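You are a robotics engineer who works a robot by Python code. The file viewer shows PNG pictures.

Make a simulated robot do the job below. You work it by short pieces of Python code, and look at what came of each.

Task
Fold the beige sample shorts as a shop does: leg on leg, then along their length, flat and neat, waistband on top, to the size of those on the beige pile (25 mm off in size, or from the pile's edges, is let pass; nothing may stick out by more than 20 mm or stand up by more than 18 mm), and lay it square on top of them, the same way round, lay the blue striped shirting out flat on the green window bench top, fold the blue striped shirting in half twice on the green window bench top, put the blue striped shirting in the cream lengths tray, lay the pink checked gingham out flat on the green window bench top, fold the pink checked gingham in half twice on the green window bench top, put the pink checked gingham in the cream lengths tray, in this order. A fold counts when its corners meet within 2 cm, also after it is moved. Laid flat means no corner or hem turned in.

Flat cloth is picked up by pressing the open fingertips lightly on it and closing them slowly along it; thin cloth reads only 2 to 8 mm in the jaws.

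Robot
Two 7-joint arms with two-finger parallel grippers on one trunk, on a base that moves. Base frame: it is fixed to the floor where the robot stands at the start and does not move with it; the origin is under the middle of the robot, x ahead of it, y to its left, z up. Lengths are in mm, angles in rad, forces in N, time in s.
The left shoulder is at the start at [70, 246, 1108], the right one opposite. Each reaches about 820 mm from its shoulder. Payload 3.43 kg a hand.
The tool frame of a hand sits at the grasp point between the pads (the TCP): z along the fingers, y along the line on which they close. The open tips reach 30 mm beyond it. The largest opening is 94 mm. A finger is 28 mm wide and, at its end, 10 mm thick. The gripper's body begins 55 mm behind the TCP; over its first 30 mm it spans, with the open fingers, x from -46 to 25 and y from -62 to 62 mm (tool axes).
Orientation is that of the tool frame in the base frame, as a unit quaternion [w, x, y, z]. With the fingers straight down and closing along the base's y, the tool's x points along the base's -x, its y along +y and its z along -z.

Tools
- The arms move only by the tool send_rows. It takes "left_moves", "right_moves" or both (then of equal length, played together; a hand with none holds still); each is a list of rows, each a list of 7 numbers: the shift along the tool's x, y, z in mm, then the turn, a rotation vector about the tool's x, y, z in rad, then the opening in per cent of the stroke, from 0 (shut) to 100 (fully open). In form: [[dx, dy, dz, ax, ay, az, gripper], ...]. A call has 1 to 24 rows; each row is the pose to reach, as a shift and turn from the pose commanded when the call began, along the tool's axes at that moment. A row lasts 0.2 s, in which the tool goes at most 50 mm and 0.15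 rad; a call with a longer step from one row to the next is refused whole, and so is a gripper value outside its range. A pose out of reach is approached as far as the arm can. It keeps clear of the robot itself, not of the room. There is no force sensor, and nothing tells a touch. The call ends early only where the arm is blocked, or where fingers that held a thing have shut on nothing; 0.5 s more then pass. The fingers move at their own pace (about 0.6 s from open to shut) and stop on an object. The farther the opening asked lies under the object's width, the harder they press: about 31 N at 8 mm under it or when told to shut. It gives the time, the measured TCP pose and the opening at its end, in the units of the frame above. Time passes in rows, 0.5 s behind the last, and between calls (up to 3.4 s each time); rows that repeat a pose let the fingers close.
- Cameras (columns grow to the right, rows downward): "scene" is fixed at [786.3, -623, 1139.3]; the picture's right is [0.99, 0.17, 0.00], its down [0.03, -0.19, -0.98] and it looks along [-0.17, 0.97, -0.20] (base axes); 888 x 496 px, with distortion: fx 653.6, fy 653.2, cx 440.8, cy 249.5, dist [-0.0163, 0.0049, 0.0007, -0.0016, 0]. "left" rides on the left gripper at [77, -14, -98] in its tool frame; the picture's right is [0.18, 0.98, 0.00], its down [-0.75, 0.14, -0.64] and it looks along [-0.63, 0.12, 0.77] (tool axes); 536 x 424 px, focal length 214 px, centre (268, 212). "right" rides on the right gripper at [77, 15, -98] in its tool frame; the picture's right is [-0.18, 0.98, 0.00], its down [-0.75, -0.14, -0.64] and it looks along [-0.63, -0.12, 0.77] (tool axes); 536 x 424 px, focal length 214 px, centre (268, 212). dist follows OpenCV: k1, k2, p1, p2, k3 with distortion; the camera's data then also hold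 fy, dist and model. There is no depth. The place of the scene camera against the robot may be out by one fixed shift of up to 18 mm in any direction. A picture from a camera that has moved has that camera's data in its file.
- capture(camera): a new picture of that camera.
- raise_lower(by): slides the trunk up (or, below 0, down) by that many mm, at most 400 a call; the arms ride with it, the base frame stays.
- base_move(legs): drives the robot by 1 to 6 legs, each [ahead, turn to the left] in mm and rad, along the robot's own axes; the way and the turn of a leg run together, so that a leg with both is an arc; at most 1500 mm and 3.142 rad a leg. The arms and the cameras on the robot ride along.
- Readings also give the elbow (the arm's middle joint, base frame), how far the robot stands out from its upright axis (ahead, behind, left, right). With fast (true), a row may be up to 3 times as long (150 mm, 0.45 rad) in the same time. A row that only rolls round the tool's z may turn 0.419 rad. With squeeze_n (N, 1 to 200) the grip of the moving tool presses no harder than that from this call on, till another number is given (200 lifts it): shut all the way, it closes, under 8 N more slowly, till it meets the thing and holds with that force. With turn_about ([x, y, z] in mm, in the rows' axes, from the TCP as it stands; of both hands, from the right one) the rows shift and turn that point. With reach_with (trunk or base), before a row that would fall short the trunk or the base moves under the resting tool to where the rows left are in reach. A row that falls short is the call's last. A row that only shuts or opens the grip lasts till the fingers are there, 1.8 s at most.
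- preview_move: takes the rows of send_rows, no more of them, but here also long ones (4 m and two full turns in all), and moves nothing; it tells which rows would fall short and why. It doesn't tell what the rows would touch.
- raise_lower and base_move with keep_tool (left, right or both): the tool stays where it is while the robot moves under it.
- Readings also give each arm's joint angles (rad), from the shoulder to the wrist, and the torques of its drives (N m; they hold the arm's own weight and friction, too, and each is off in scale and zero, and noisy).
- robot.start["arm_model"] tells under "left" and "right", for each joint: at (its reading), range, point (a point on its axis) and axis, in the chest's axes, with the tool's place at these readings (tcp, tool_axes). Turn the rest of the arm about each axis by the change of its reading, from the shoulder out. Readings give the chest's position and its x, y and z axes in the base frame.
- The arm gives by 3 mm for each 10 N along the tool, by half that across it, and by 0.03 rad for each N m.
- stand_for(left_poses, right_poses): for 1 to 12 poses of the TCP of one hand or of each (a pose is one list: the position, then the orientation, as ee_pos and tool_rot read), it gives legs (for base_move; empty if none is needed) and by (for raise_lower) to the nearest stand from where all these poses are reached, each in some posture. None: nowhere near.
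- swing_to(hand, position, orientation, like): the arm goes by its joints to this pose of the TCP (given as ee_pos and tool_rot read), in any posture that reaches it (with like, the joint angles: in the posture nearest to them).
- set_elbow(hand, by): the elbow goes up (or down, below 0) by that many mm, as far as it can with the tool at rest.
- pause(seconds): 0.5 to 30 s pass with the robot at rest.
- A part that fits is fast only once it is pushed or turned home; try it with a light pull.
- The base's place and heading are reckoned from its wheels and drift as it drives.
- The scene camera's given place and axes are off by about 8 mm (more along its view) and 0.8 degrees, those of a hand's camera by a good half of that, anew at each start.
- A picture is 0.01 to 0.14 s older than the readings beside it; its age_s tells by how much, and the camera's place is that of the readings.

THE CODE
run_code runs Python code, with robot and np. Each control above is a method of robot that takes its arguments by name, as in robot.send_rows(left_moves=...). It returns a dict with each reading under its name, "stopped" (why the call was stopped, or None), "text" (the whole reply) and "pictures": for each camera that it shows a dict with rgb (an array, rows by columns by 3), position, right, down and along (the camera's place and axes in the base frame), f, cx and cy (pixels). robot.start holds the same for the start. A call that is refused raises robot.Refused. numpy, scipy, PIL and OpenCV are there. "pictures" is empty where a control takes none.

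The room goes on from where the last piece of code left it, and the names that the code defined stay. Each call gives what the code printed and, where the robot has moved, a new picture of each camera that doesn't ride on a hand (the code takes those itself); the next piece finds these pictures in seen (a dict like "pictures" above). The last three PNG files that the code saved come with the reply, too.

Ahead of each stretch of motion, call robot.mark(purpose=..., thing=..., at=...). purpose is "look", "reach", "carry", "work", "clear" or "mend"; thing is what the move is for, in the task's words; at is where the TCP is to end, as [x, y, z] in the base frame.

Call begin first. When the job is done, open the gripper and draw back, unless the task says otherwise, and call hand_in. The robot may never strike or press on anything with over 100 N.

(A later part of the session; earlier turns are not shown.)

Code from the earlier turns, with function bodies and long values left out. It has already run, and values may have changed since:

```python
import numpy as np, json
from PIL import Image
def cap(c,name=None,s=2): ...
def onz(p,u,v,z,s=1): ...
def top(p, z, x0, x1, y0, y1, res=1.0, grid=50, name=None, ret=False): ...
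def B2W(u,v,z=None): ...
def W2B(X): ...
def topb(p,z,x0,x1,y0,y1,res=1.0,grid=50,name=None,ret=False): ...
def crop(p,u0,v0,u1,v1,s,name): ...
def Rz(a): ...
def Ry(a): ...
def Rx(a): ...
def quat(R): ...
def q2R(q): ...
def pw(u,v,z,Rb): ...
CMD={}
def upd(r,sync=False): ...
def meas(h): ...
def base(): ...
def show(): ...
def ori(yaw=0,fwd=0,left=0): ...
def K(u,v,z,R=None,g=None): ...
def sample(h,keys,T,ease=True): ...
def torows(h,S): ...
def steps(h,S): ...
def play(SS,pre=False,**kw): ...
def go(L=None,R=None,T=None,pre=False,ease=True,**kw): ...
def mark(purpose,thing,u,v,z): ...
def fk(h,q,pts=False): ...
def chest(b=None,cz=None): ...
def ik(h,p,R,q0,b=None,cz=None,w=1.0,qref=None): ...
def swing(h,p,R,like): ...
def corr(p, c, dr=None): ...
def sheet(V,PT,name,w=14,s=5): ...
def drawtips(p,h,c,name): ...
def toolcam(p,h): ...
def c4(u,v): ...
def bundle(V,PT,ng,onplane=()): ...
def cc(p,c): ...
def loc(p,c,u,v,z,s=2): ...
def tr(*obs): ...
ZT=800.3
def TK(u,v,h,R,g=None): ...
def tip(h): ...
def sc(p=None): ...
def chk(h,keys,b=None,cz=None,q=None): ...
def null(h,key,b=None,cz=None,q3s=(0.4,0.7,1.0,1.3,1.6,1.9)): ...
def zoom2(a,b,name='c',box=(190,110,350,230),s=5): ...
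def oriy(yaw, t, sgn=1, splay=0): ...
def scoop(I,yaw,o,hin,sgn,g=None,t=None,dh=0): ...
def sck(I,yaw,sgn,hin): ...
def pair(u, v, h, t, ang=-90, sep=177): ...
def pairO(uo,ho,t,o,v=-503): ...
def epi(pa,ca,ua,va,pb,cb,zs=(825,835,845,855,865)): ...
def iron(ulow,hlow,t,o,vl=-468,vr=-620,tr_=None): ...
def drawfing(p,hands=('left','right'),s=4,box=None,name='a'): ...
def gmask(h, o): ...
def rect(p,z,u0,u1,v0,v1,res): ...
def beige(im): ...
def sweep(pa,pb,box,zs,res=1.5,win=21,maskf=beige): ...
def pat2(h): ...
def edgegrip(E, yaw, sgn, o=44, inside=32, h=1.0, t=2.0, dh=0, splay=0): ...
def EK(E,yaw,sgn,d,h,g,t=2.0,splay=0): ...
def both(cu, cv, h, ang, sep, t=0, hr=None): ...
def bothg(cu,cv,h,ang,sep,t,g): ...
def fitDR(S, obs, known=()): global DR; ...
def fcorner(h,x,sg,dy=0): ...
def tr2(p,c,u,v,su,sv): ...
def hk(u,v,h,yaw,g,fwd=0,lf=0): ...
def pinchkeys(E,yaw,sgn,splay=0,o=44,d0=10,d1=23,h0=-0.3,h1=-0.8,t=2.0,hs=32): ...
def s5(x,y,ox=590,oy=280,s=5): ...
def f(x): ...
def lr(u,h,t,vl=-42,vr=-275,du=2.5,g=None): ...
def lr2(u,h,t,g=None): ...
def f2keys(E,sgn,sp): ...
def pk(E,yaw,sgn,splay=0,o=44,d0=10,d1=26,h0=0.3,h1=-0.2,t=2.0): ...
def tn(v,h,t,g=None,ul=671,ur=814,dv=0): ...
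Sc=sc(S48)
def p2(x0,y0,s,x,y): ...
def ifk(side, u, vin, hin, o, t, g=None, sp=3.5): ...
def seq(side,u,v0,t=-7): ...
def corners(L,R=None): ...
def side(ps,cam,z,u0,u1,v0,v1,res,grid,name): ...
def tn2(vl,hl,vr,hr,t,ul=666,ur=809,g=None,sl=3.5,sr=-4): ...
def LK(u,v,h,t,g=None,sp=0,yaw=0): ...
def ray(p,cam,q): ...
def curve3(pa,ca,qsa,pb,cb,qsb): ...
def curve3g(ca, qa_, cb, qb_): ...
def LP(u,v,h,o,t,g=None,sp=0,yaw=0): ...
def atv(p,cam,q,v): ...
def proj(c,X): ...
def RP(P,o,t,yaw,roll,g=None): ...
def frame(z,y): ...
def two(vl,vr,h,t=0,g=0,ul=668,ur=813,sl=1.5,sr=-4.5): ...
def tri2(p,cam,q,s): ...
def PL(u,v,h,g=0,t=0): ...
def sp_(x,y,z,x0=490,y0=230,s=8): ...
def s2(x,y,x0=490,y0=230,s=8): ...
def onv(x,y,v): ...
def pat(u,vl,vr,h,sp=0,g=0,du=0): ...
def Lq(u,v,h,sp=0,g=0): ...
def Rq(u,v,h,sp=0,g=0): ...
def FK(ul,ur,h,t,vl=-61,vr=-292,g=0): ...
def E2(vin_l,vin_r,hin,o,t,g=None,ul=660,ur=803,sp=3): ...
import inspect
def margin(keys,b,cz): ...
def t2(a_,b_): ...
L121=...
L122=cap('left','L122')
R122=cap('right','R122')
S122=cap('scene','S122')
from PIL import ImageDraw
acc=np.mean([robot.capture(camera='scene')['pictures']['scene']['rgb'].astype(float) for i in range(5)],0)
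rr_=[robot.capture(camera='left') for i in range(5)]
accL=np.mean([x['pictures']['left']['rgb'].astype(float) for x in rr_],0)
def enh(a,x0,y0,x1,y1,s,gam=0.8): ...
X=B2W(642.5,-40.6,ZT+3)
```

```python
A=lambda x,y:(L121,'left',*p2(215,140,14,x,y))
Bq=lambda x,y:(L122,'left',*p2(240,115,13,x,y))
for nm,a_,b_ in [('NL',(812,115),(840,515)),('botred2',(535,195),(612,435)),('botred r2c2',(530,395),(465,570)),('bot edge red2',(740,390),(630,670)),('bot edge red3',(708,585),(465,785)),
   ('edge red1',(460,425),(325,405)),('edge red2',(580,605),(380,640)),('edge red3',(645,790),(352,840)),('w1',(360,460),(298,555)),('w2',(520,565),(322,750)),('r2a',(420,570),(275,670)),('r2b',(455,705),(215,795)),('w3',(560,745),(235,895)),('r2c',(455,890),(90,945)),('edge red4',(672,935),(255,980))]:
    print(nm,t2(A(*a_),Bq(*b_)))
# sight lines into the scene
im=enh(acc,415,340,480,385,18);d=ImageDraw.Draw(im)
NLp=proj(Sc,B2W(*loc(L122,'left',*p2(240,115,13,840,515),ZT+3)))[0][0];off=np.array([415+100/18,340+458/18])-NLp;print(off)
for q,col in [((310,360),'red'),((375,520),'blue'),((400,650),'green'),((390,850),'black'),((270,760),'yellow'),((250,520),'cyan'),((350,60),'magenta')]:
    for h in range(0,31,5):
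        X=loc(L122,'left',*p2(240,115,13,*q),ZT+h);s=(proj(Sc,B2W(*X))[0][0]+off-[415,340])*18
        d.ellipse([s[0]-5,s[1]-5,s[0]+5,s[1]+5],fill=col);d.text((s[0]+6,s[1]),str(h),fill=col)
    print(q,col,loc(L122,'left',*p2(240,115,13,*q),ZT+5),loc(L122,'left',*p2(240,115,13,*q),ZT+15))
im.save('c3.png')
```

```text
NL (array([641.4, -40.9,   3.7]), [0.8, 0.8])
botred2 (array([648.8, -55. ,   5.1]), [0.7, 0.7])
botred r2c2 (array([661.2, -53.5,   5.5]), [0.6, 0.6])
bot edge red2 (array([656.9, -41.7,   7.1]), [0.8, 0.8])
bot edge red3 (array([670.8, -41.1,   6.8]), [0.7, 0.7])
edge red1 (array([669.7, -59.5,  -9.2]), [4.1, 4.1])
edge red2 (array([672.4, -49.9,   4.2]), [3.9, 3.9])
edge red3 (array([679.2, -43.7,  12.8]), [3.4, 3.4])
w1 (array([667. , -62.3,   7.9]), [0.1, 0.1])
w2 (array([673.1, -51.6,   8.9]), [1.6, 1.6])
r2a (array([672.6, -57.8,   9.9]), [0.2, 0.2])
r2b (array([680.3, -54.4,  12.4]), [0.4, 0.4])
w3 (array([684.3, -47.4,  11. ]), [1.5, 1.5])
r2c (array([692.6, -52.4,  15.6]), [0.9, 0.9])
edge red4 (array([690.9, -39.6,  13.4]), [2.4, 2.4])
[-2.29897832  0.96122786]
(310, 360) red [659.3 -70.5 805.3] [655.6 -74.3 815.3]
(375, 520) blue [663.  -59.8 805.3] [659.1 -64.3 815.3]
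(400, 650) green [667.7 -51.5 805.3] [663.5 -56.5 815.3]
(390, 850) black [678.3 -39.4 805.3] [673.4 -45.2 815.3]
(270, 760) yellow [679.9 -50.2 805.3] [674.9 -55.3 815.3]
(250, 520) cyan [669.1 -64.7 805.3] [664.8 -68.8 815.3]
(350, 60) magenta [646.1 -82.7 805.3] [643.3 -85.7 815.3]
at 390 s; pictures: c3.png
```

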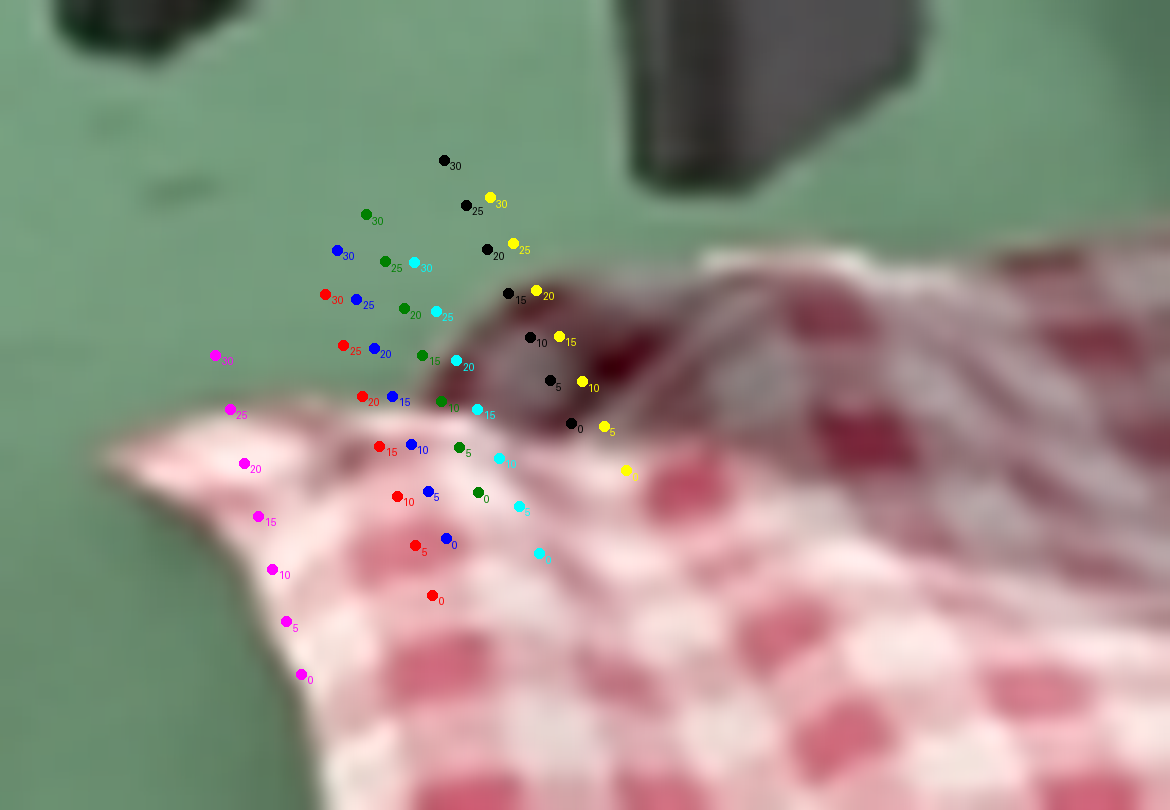

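```python
def IF(u,v,h,yaw,t=8,o=44,sp=0):
    # centre of the left hand's inner (-v) fingertip at (u,v,h)
    y=Rz(yaw)@Rx(t)@np.array([0,1.,0]);m=np.array([u,v,h])+(o/2+5)*y
    return TK(*m,oriy(yaw,t,1,sp),o)
kl=[IF(668,-61,24,44,sp=3),IF(667,-60,11,46,sp=1),IF(665,-57.5,5.5,44),IF(660,-53,4.6,24),IF(655,-47,4.4,0),IF(654,-46,4.6,-3),IF(656,-48,26,-2,5,sp=2)]
T=[4,3,2,4,4,1,4]
pr,Rr,gr=CMD['right'];kr=[(pr+[0,0,2.5],Rr,0.)]*len(kl)
r=go(kl,kr,T,pre=True)
if 'short' not in r['text']:
    mark('mend','pink checked gingham',655,-22,ZT+38)
    r=go(kl,kr,T)
    L123=cap('left','L123');S123=cap('scene','S123');crop(L123,170,120,320,230,7,'c1');crop(S123,415,335,565,395,7,'c3')
```

```text
rows 22 {'left': [6.779, 0.118], 'right': [0.836, 0.0]}
every row is in reach
rows 22 {'left': [6.779, 0.118], 'right': [0.836, 0.0]}
t 395.2 stopped None base [ 334.  -189.1    3.7] chest z 1104.1
left [655.4 -23.7 858.9] err [-0.4  0.   0.4] rot err [-0.1 -0.2  0. ] open 43.7 q [1.55, 0.92, 1.39, 2.4, -1.2, -1.85, 1.98] elbow [ 570.  283. 1094.]
right [797.5 -42.9 836.7] err [-0.3 -0.6  2.7] rot err [0.2 0.1 0.2] open 2.2 q [1.7, -0.25, 1.13, 1.05, -0.74, -1.62, -1.38] elbow [ 686. -318. 1126.]
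at 395 s; pictures: scene, S123.png, c1.png, c3.png
```

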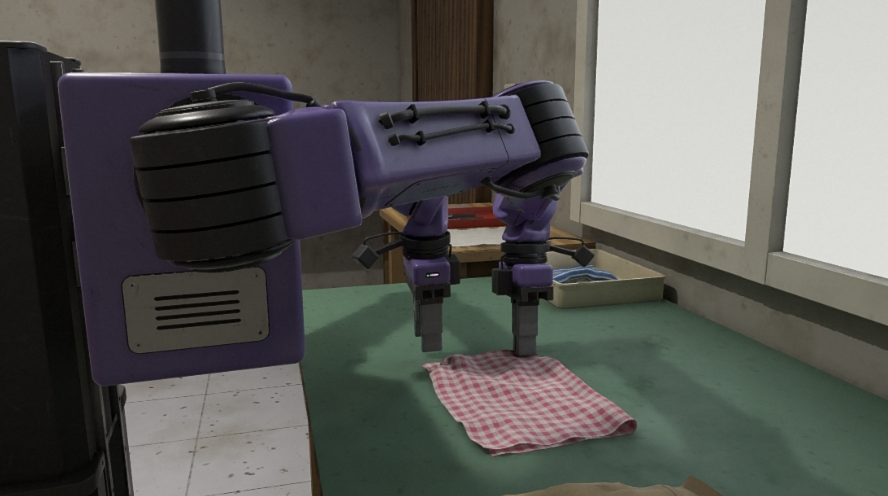

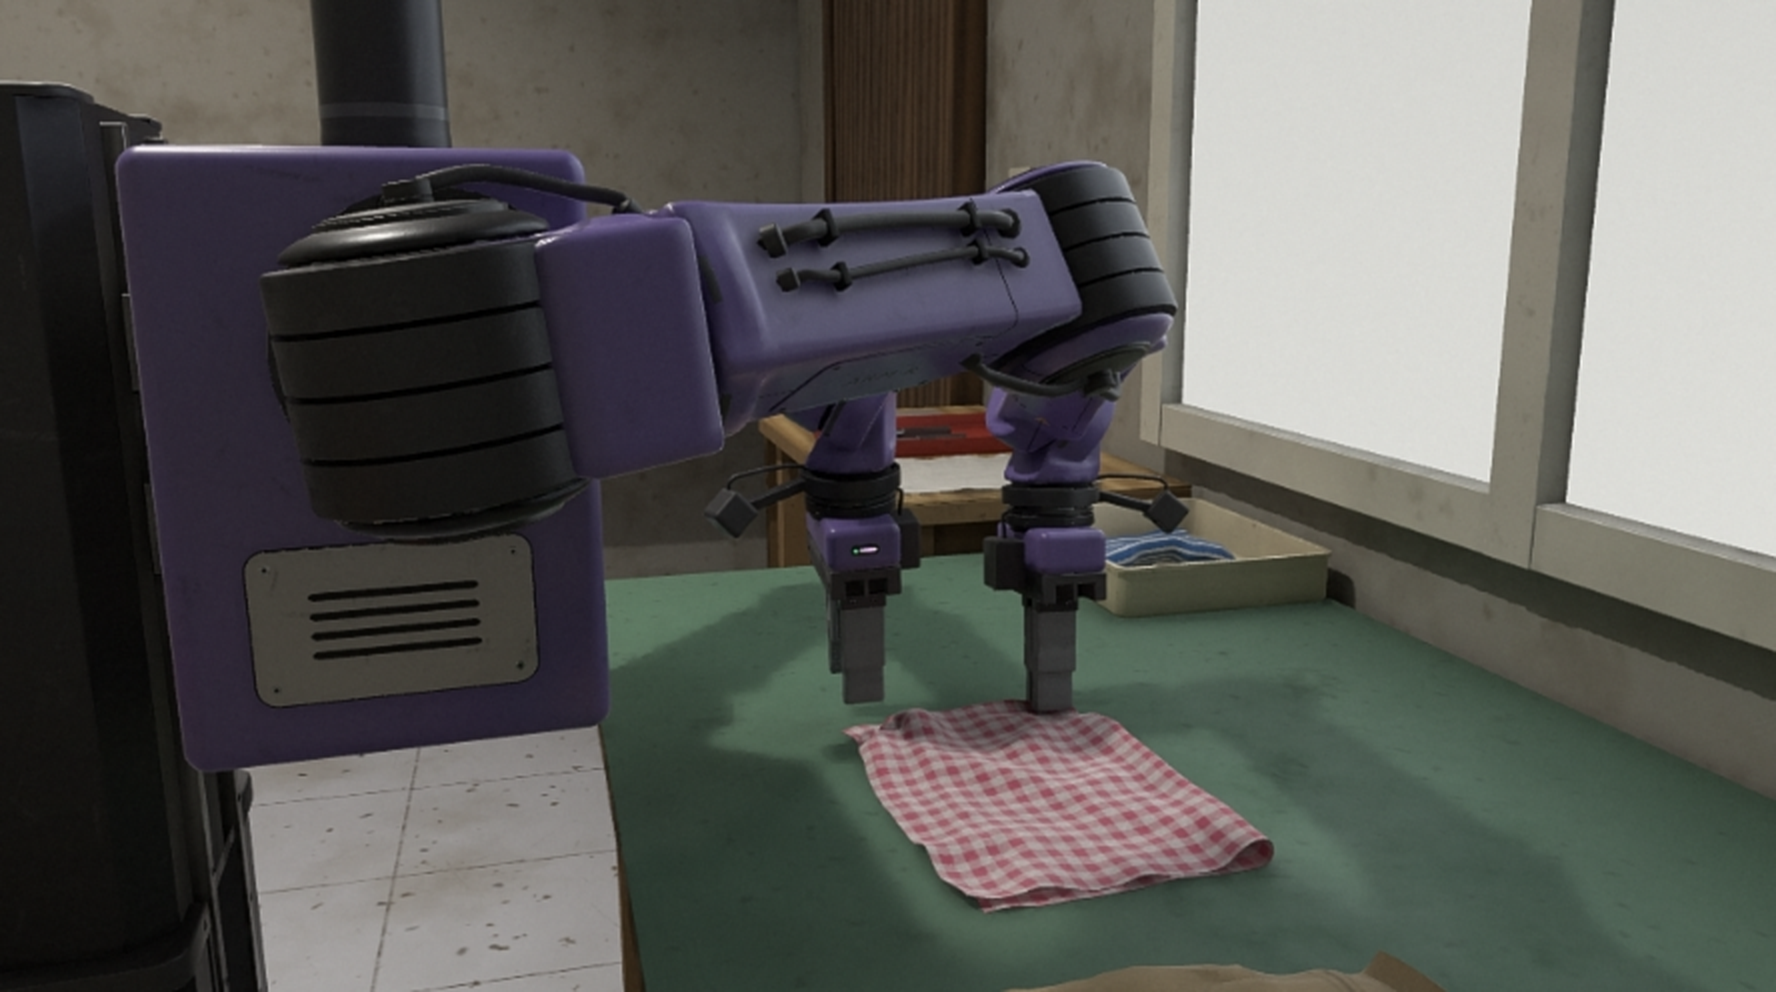

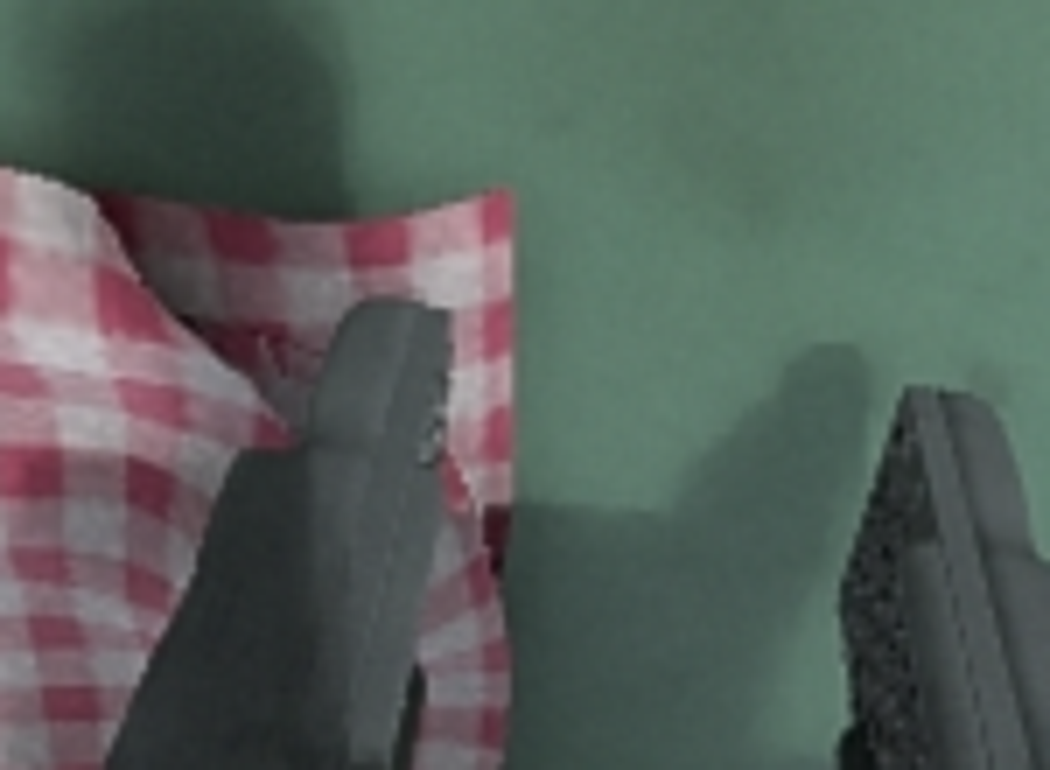

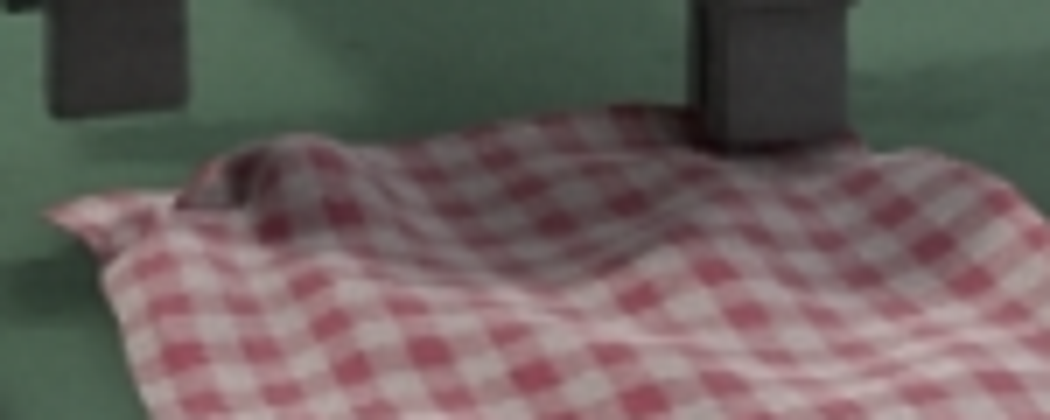

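```python
accL=np.mean([robot.capture(camera='left')['pictures']['left']['rgb'].astype(float) for i in range(5)],0)
acc=np.mean([robot.capture(camera='scene')['pictures']['scene']['rgb'].astype(float) for i in range(5)],0)
enh(accL,175,138,255,215,13,0.7).save('c1.png');enh(acc,415,340,480,385,18).save('c3.png')
for q in [(265,338),(285,375),(445,455),(478,510),(495,580),(200,350),(290,435),(95,195),(512,188)]:
    print(q,loc(L123,'left',*p2(170,120,7,*q),ZT+4),loc(L123,'left',*p2(170,120,7,*q),ZT+14))
R123=cap('right','R123')
```

```text
(265, 338) [661.3 -64.7 804.3] [655.  -63.3 814.3]
(285, 375) [666.  -62.7 804.3] [659.4 -61.3 814.3]
(445, 455) [675.5 -44.1 804.3] [668.2 -44.  814.3]
(478, 510) [683.5 -39.6 804.3] [675.7 -39.8 814.3]
(495, 580) [694.8 -36.8 804.3] [686.3 -37.2 814.3]
(200, 350) [663.6 -72.  804.3] [657.1 -70.  814.3]
(290, 435) [674.3 -62.3 804.3] [667.2 -61.  814.3]
(95, 195) [645.8 -81.4 804.3] [640.6 -78.8 814.3]
(512, 188) [640.1 -38.5 804.3] [635.3 -38.8 814.3]
at 395 s; pictures: c1.png, c3.png, R123.png
```

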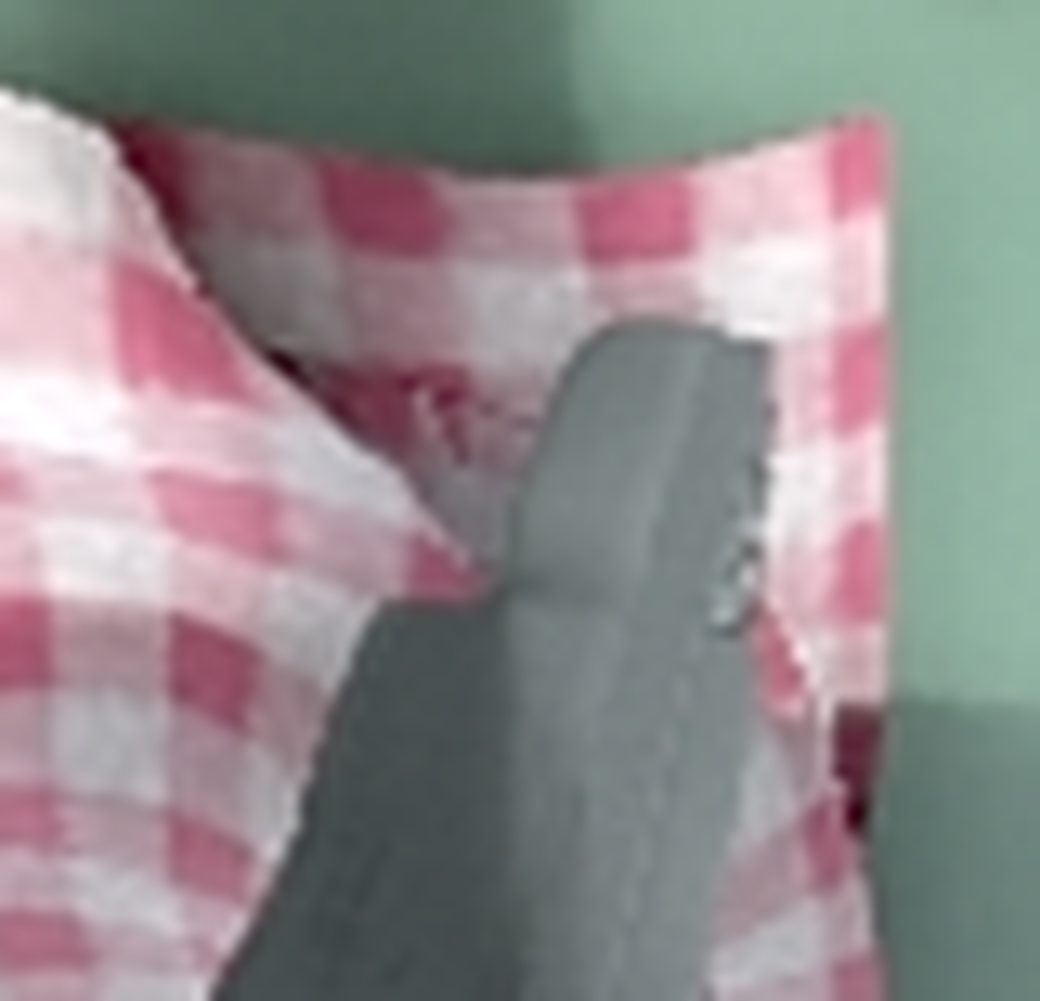

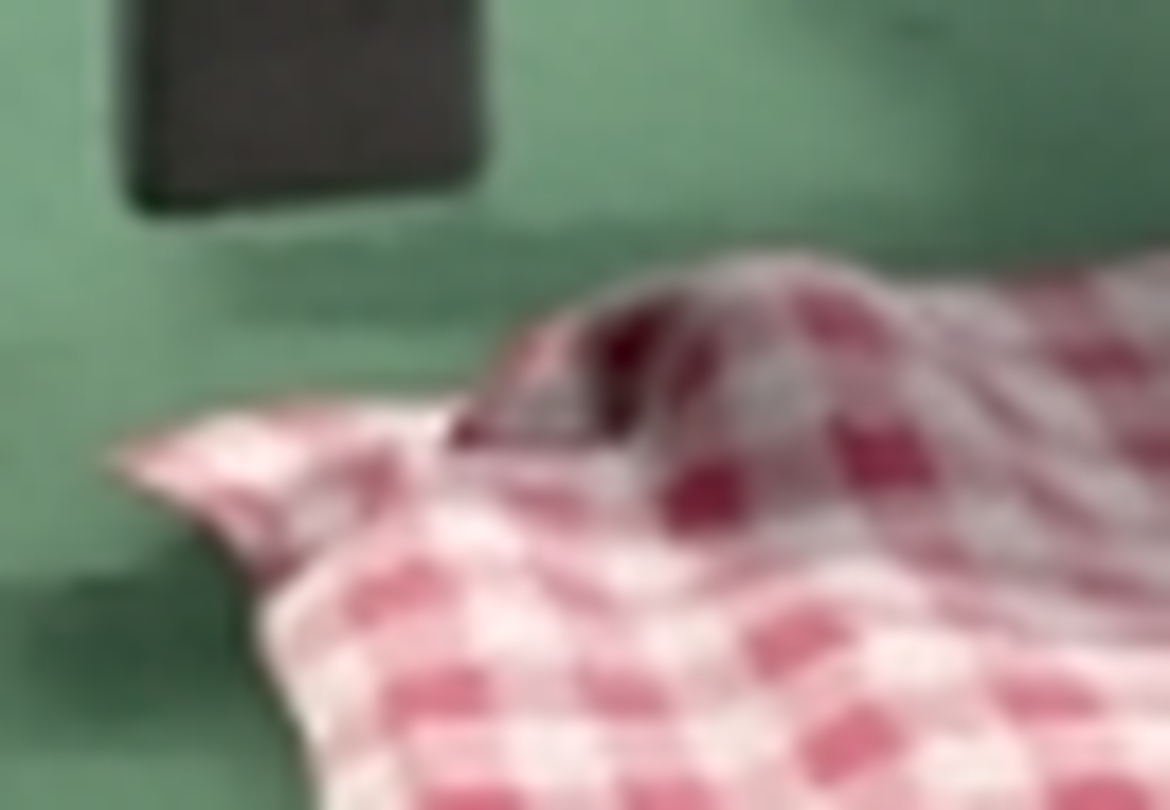

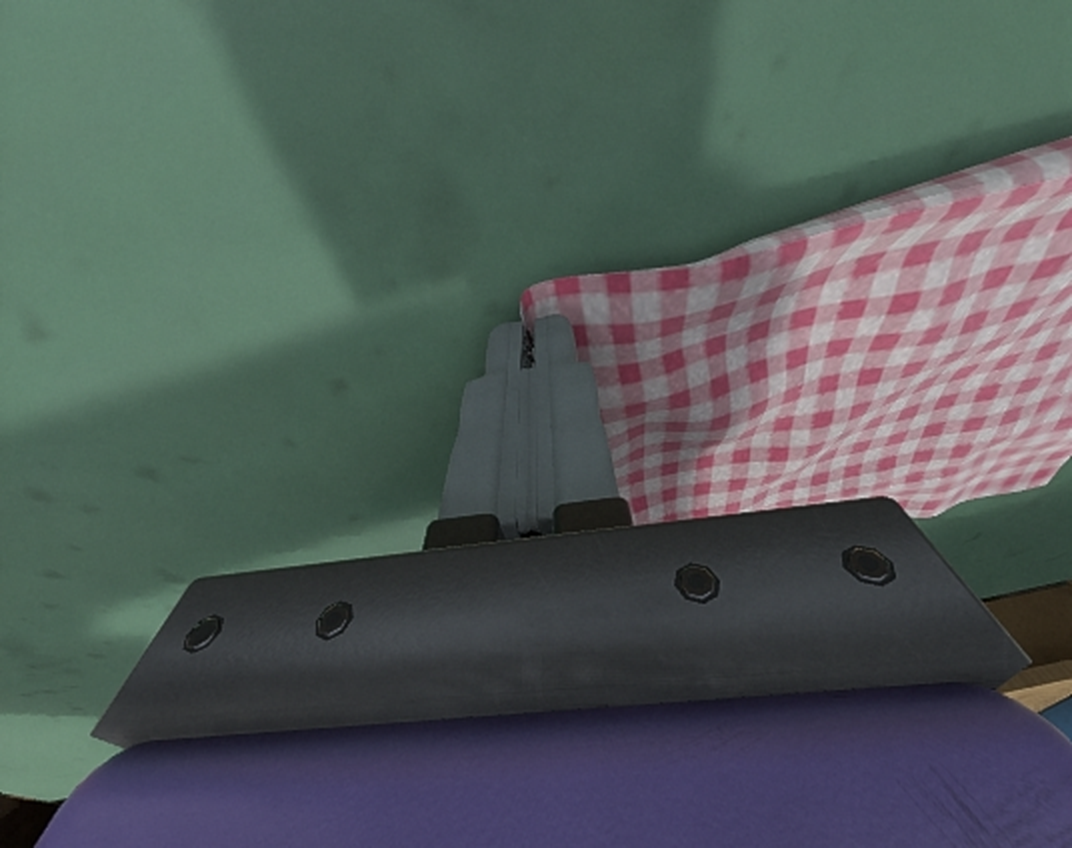

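```python
kl=[TK(664,-34,34,oriy(-45,2,1,1),48),TK(676,-50,32,oriy(-90,0,1,0),52)]
T=[7,7]
r=go(kl,None,T,pre=True)
if 'short' not in r['text']:
    mark('mend','pink checked gingham',676,-50,ZT+62)
    r=go(kl,None,T)
    L124=cap('left','L124');S124=cap('scene','S124')
    accL=np.mean([robot.capture(camera='left')['pictures']['left']['rgb'].astype(float) for i in range(5)],0)
    enh(accL,215,130,320,215,10,0.7).save('c1.png')
```

```text
rows 14 {'left': [3.532, 0.134]}
every row is in reach
rows 14 {'left': [3.532, 0.134]}
t 398.4 stopped None base [ 334.  -189.1    3.7] chest z 1104.1
left [675.9 -50.4 862.6] err [-0.1 -0.4  0.3] rot err [ 0.2 -0.1 -0.1] open 52.7 q [1.38, 0.86, 1.58, 2.3, -1.15, -1.89, 0.4] elbow [ 581.  271. 1064.]
right [797.5 -42.9 836.7] err [-0.3 -0.6  2.7] rot err [0.2 0.1 0.2] open 2.2 q [1.7, -0.25, 1.13, 1.06, -0.74, -1.62, -1.38] elbow [ 686. -318. 1126.]
at 398 s; pictures: scene, L124.png, S124.png, c1.png
```

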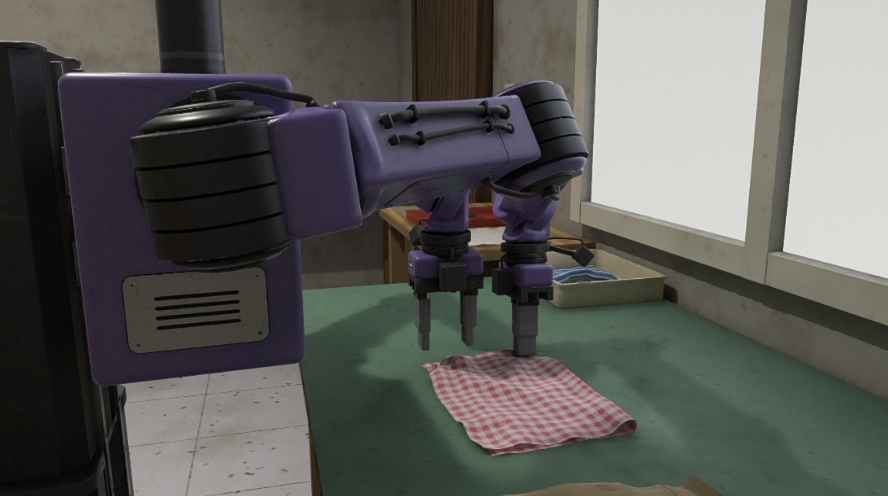

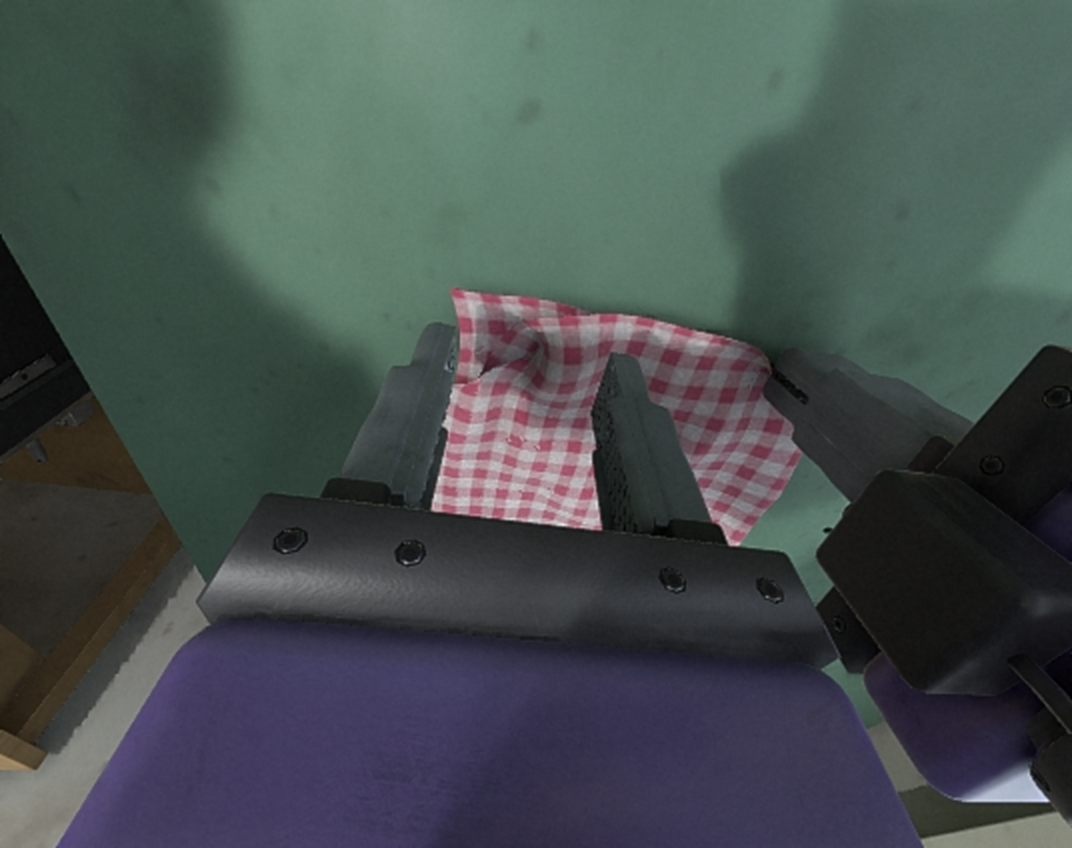

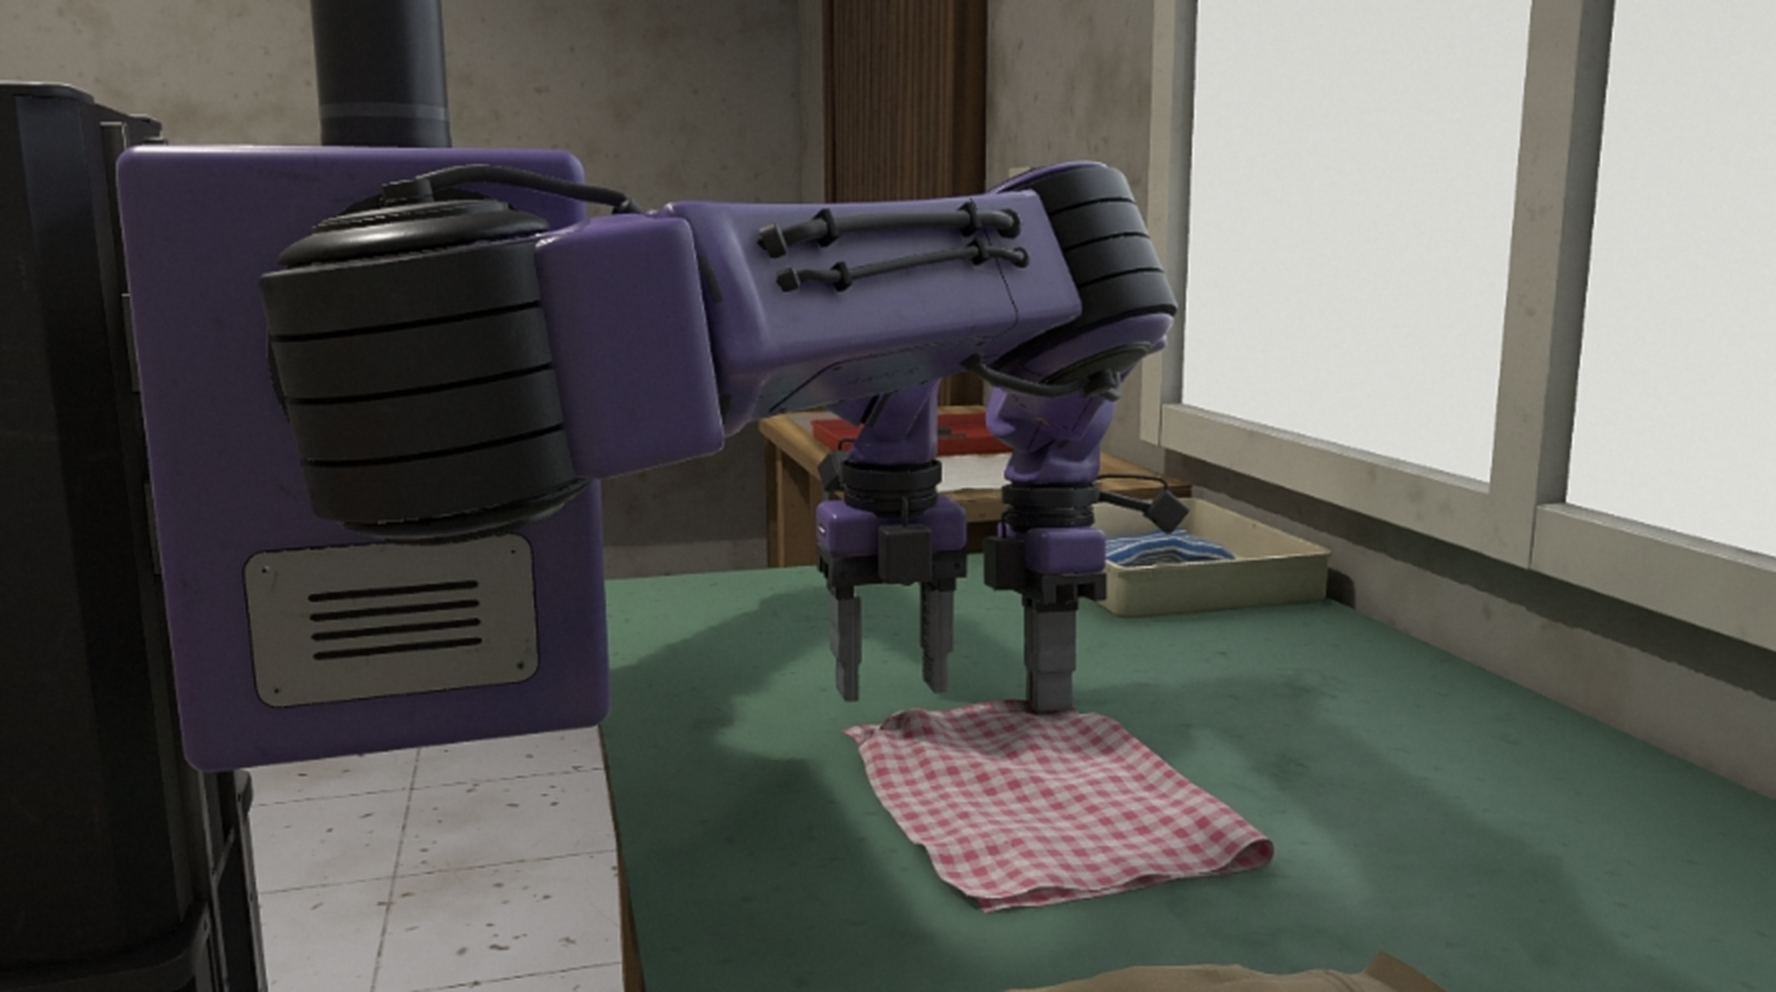

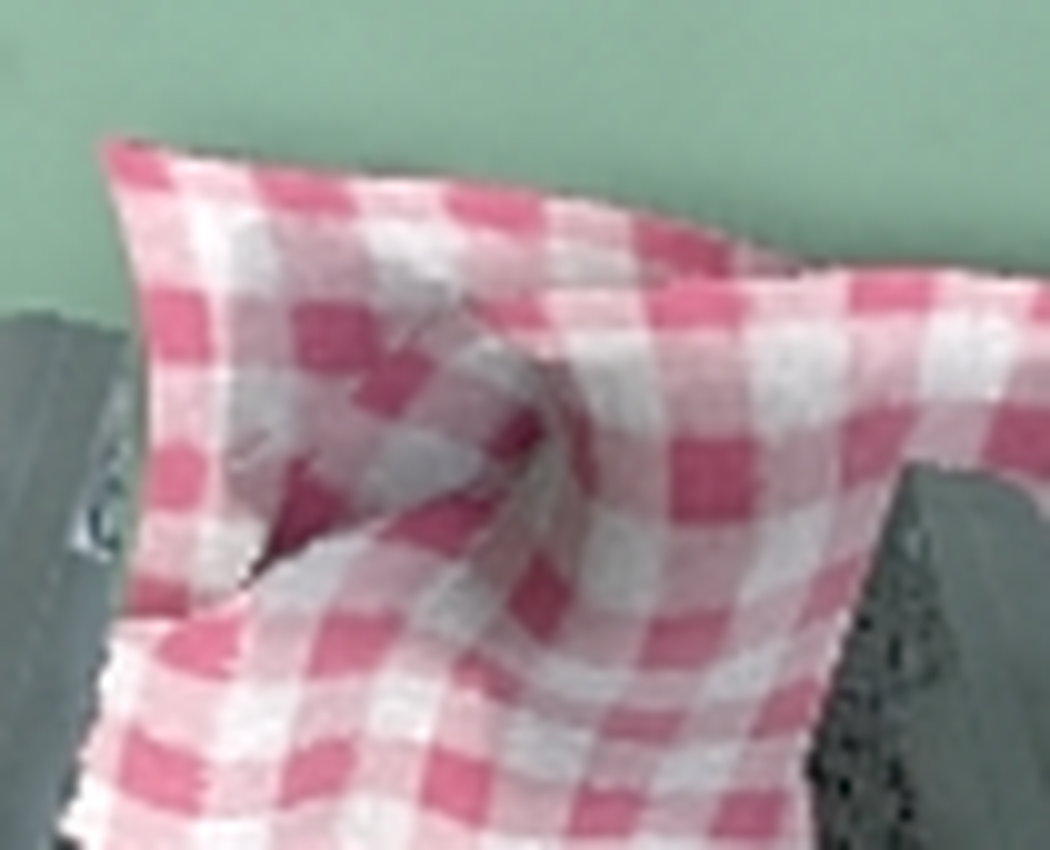

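```python
Cq=lambda x,y:(L124,'left',*p2(215,130,10,x,y))
Aq=lambda x,y:(L123,'left',*p2(175,138,13,x,y))
for nm,a_,b_ in [('NL',(885,118),(102,138)),('red1',(445,420),(305,505)),('red3',(785,670),(510,310)),('red4',(820,845),(700,305)),('ovh red a',(185,335),(200,645)),('ovh red b',(445,570),(440,525)),('bot red r0c3',(385,210),(175,478)),('bot e3',(860,570),(495,205))]:
    print(nm,t2(Aq(*a_),Cq(*b_)))
for q in [(262,560),(305,505),(330,440),(390,380),(440,320),(510,310),(330,540),(410,505),(500,470),(560,400),(120,620)]:
    print(q,loc(L124,'left',*p2(215,130,10,*q),ZT+6),loc(L124,'left',*p2(215,130,10,*q),ZT+13))
```

```text
NL (array([ 6.424e+02, -3.860e+01, -3.000e-01]), [0.1, 0.1])
red1 (array([661.8, -63.9,   6.8]), [0.7, 0.7])
red3 (array([675.8, -42.3,   9.7]), [0.0, 0.0])
red4 (array([690.2, -39.3,   9.7]), [0.0, 0.0])
ovh red a (array([654.8, -77.2,  11. ]), [0.4, 0.4])
ovh red b (array([673.4, -64.4,   5.9]), [0.7, 0.7])
bot red r0c3 (array([650.8, -67.2,   1.5]), [0.1, 0.1])
bot e3 (array([673.7, -37.9,   1. ]), [0.1, 0.1])
(262, 560) [659.2 -71.3 806.3] [659.3 -66.6 813.3]
(305, 505) [662.2 -65.1 806.3] [662.2 -60.7 813.3]
(330, 440) [663.5 -58.5 806.3] [663.5 -54.4 813.3]
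(390, 380) [667.6 -52.1 806.3] [667.4 -48.3 813.3]
(440, 320) [670.8 -46.1 806.3] [670.4 -42.5 813.3]
(510, 310) [676.1 -44.2 806.3] [675.5 -40.7 813.3]
(330, 540) [664.7 -68.2 806.3] [664.6 -63.7 813.3]
(410, 505) [671.  -63.5 806.3] [670.6 -59.2 813.3]
(500, 470) [677.9 -58.7 806.3] [677.2 -54.6 813.3]
(560, 400) [681.6 -51.3 806.3] [680.8 -47.6 813.3]
(120, 620) [647.5 -79.8 806.3] [648.1 -74.8 813.3]
at 398 s; pictures: none, as the robot has not moved
```

```python
def OF(u,v,h,yaw,t,o,sp=0):
    y=Rz(yaw)@Rx(t)@np.array([0,1.,0]);m=np.array([u,v,h])-(o/2+5)*y
    return TK(*m,oriy(yaw,t,1,sp),o)
yw=25;F0=np.array([657.8,-60.2]);n_=np.array([-np.sin(np.radians(yw)),np.cos(np.radians(yw))])
F1=F0+21*n_
kl=[TK(671,-72,34,oriy(-30,-2,1,1),46),OF(*F0,20,yw,-6,44),OF(*F0,3.0,yw,-5,44),OF(*F0,1.7,yw,0.2,44),OF(*F1,1.7,yw,0.1,65),OF(*F1,2.2,yw,0.1,65),OF(*F1,24,yw-5,0,65,1)]
T=[8,8,4,2,6,1,3]
r=go(kl,None,T,pre=True)
if 'short' not in r['text']:
    mark('mend','pink checked gingham',*(F1-37*n_),ZT+32)
    r=go(kl,None,T)
    L125=cap('left','L125');S125=cap('scene','S125')
    accL=np.mean([robot.capture(camera='left')['pictures']['left']['rgb'].astype(float) for i in range(4)],0)
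    enh(accL,215,120,335,215,9,0.8).save('c1.png')
```

```text
rows 32 {'left': [9.847, 0.157]}
every row is in reach
rows 32 {'left': [9.847, 0.157]}
Traceback (most recent call last):
  File "code238", line 11, in <module>
    r=go(kl,None,T)
  File "code8", line 47, in go
    return play(SS,pre,**kw)
  File "code8", line 37, in play
    r=robot.send_rows(**{h+'_moves':torows(h,S[i:i+m]) for h,S in SS.items()},**kw)
Refused: row 10 steps farther than a row can; nothing moved
at 398 s; pictures: scene
```

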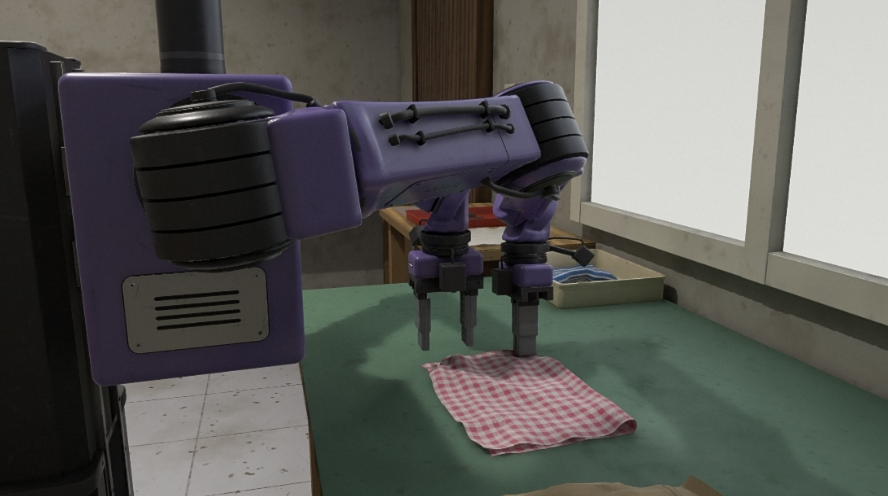

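```python
kl[1]=OF(*F0,23,yw,-6,44)
T=[9,9,4,2,6,1,3]
mark('mend','pink checked gingham',*(F1-37*n_),ZT+32)
r=go(kl,None,T)
L125=cap('left','L125');S125=cap('scene','S125')
accL=np.mean([robot.capture(camera='left')['pictures']['left']['rgb'].astype(float) for i in range(4)],0)
enh(accL,215,120,335,215,9,0.8).save('c1.png')
```

```text
rows 34 {'left': [9.847, 0.139]}
t 406.2 stopped None base [ 334.  -189.1    3.7] chest z 1104.4
left [661.2 -76.9 854.5] err [-0.1 -0.3  0.2] rot err [-0.  -0.1 -0. ] open 65.1 q [1.56, 0.75, 1.38, 2.31, -1.21, -1.72, 2.38] elbow [ 606.  250. 1096.]
right [797.5 -42.9 836.8] err [-0.3 -0.6  2.8] rot err [0.2 0.2 0.2] open 2.2 q [1.7, -0.25, 1.13, 1.05, -0.74, -1.62, -1.38] elbow [ 686. -318. 1126.]
at 406 s; pictures: scene, L125.png, S125.png, c1.png
```

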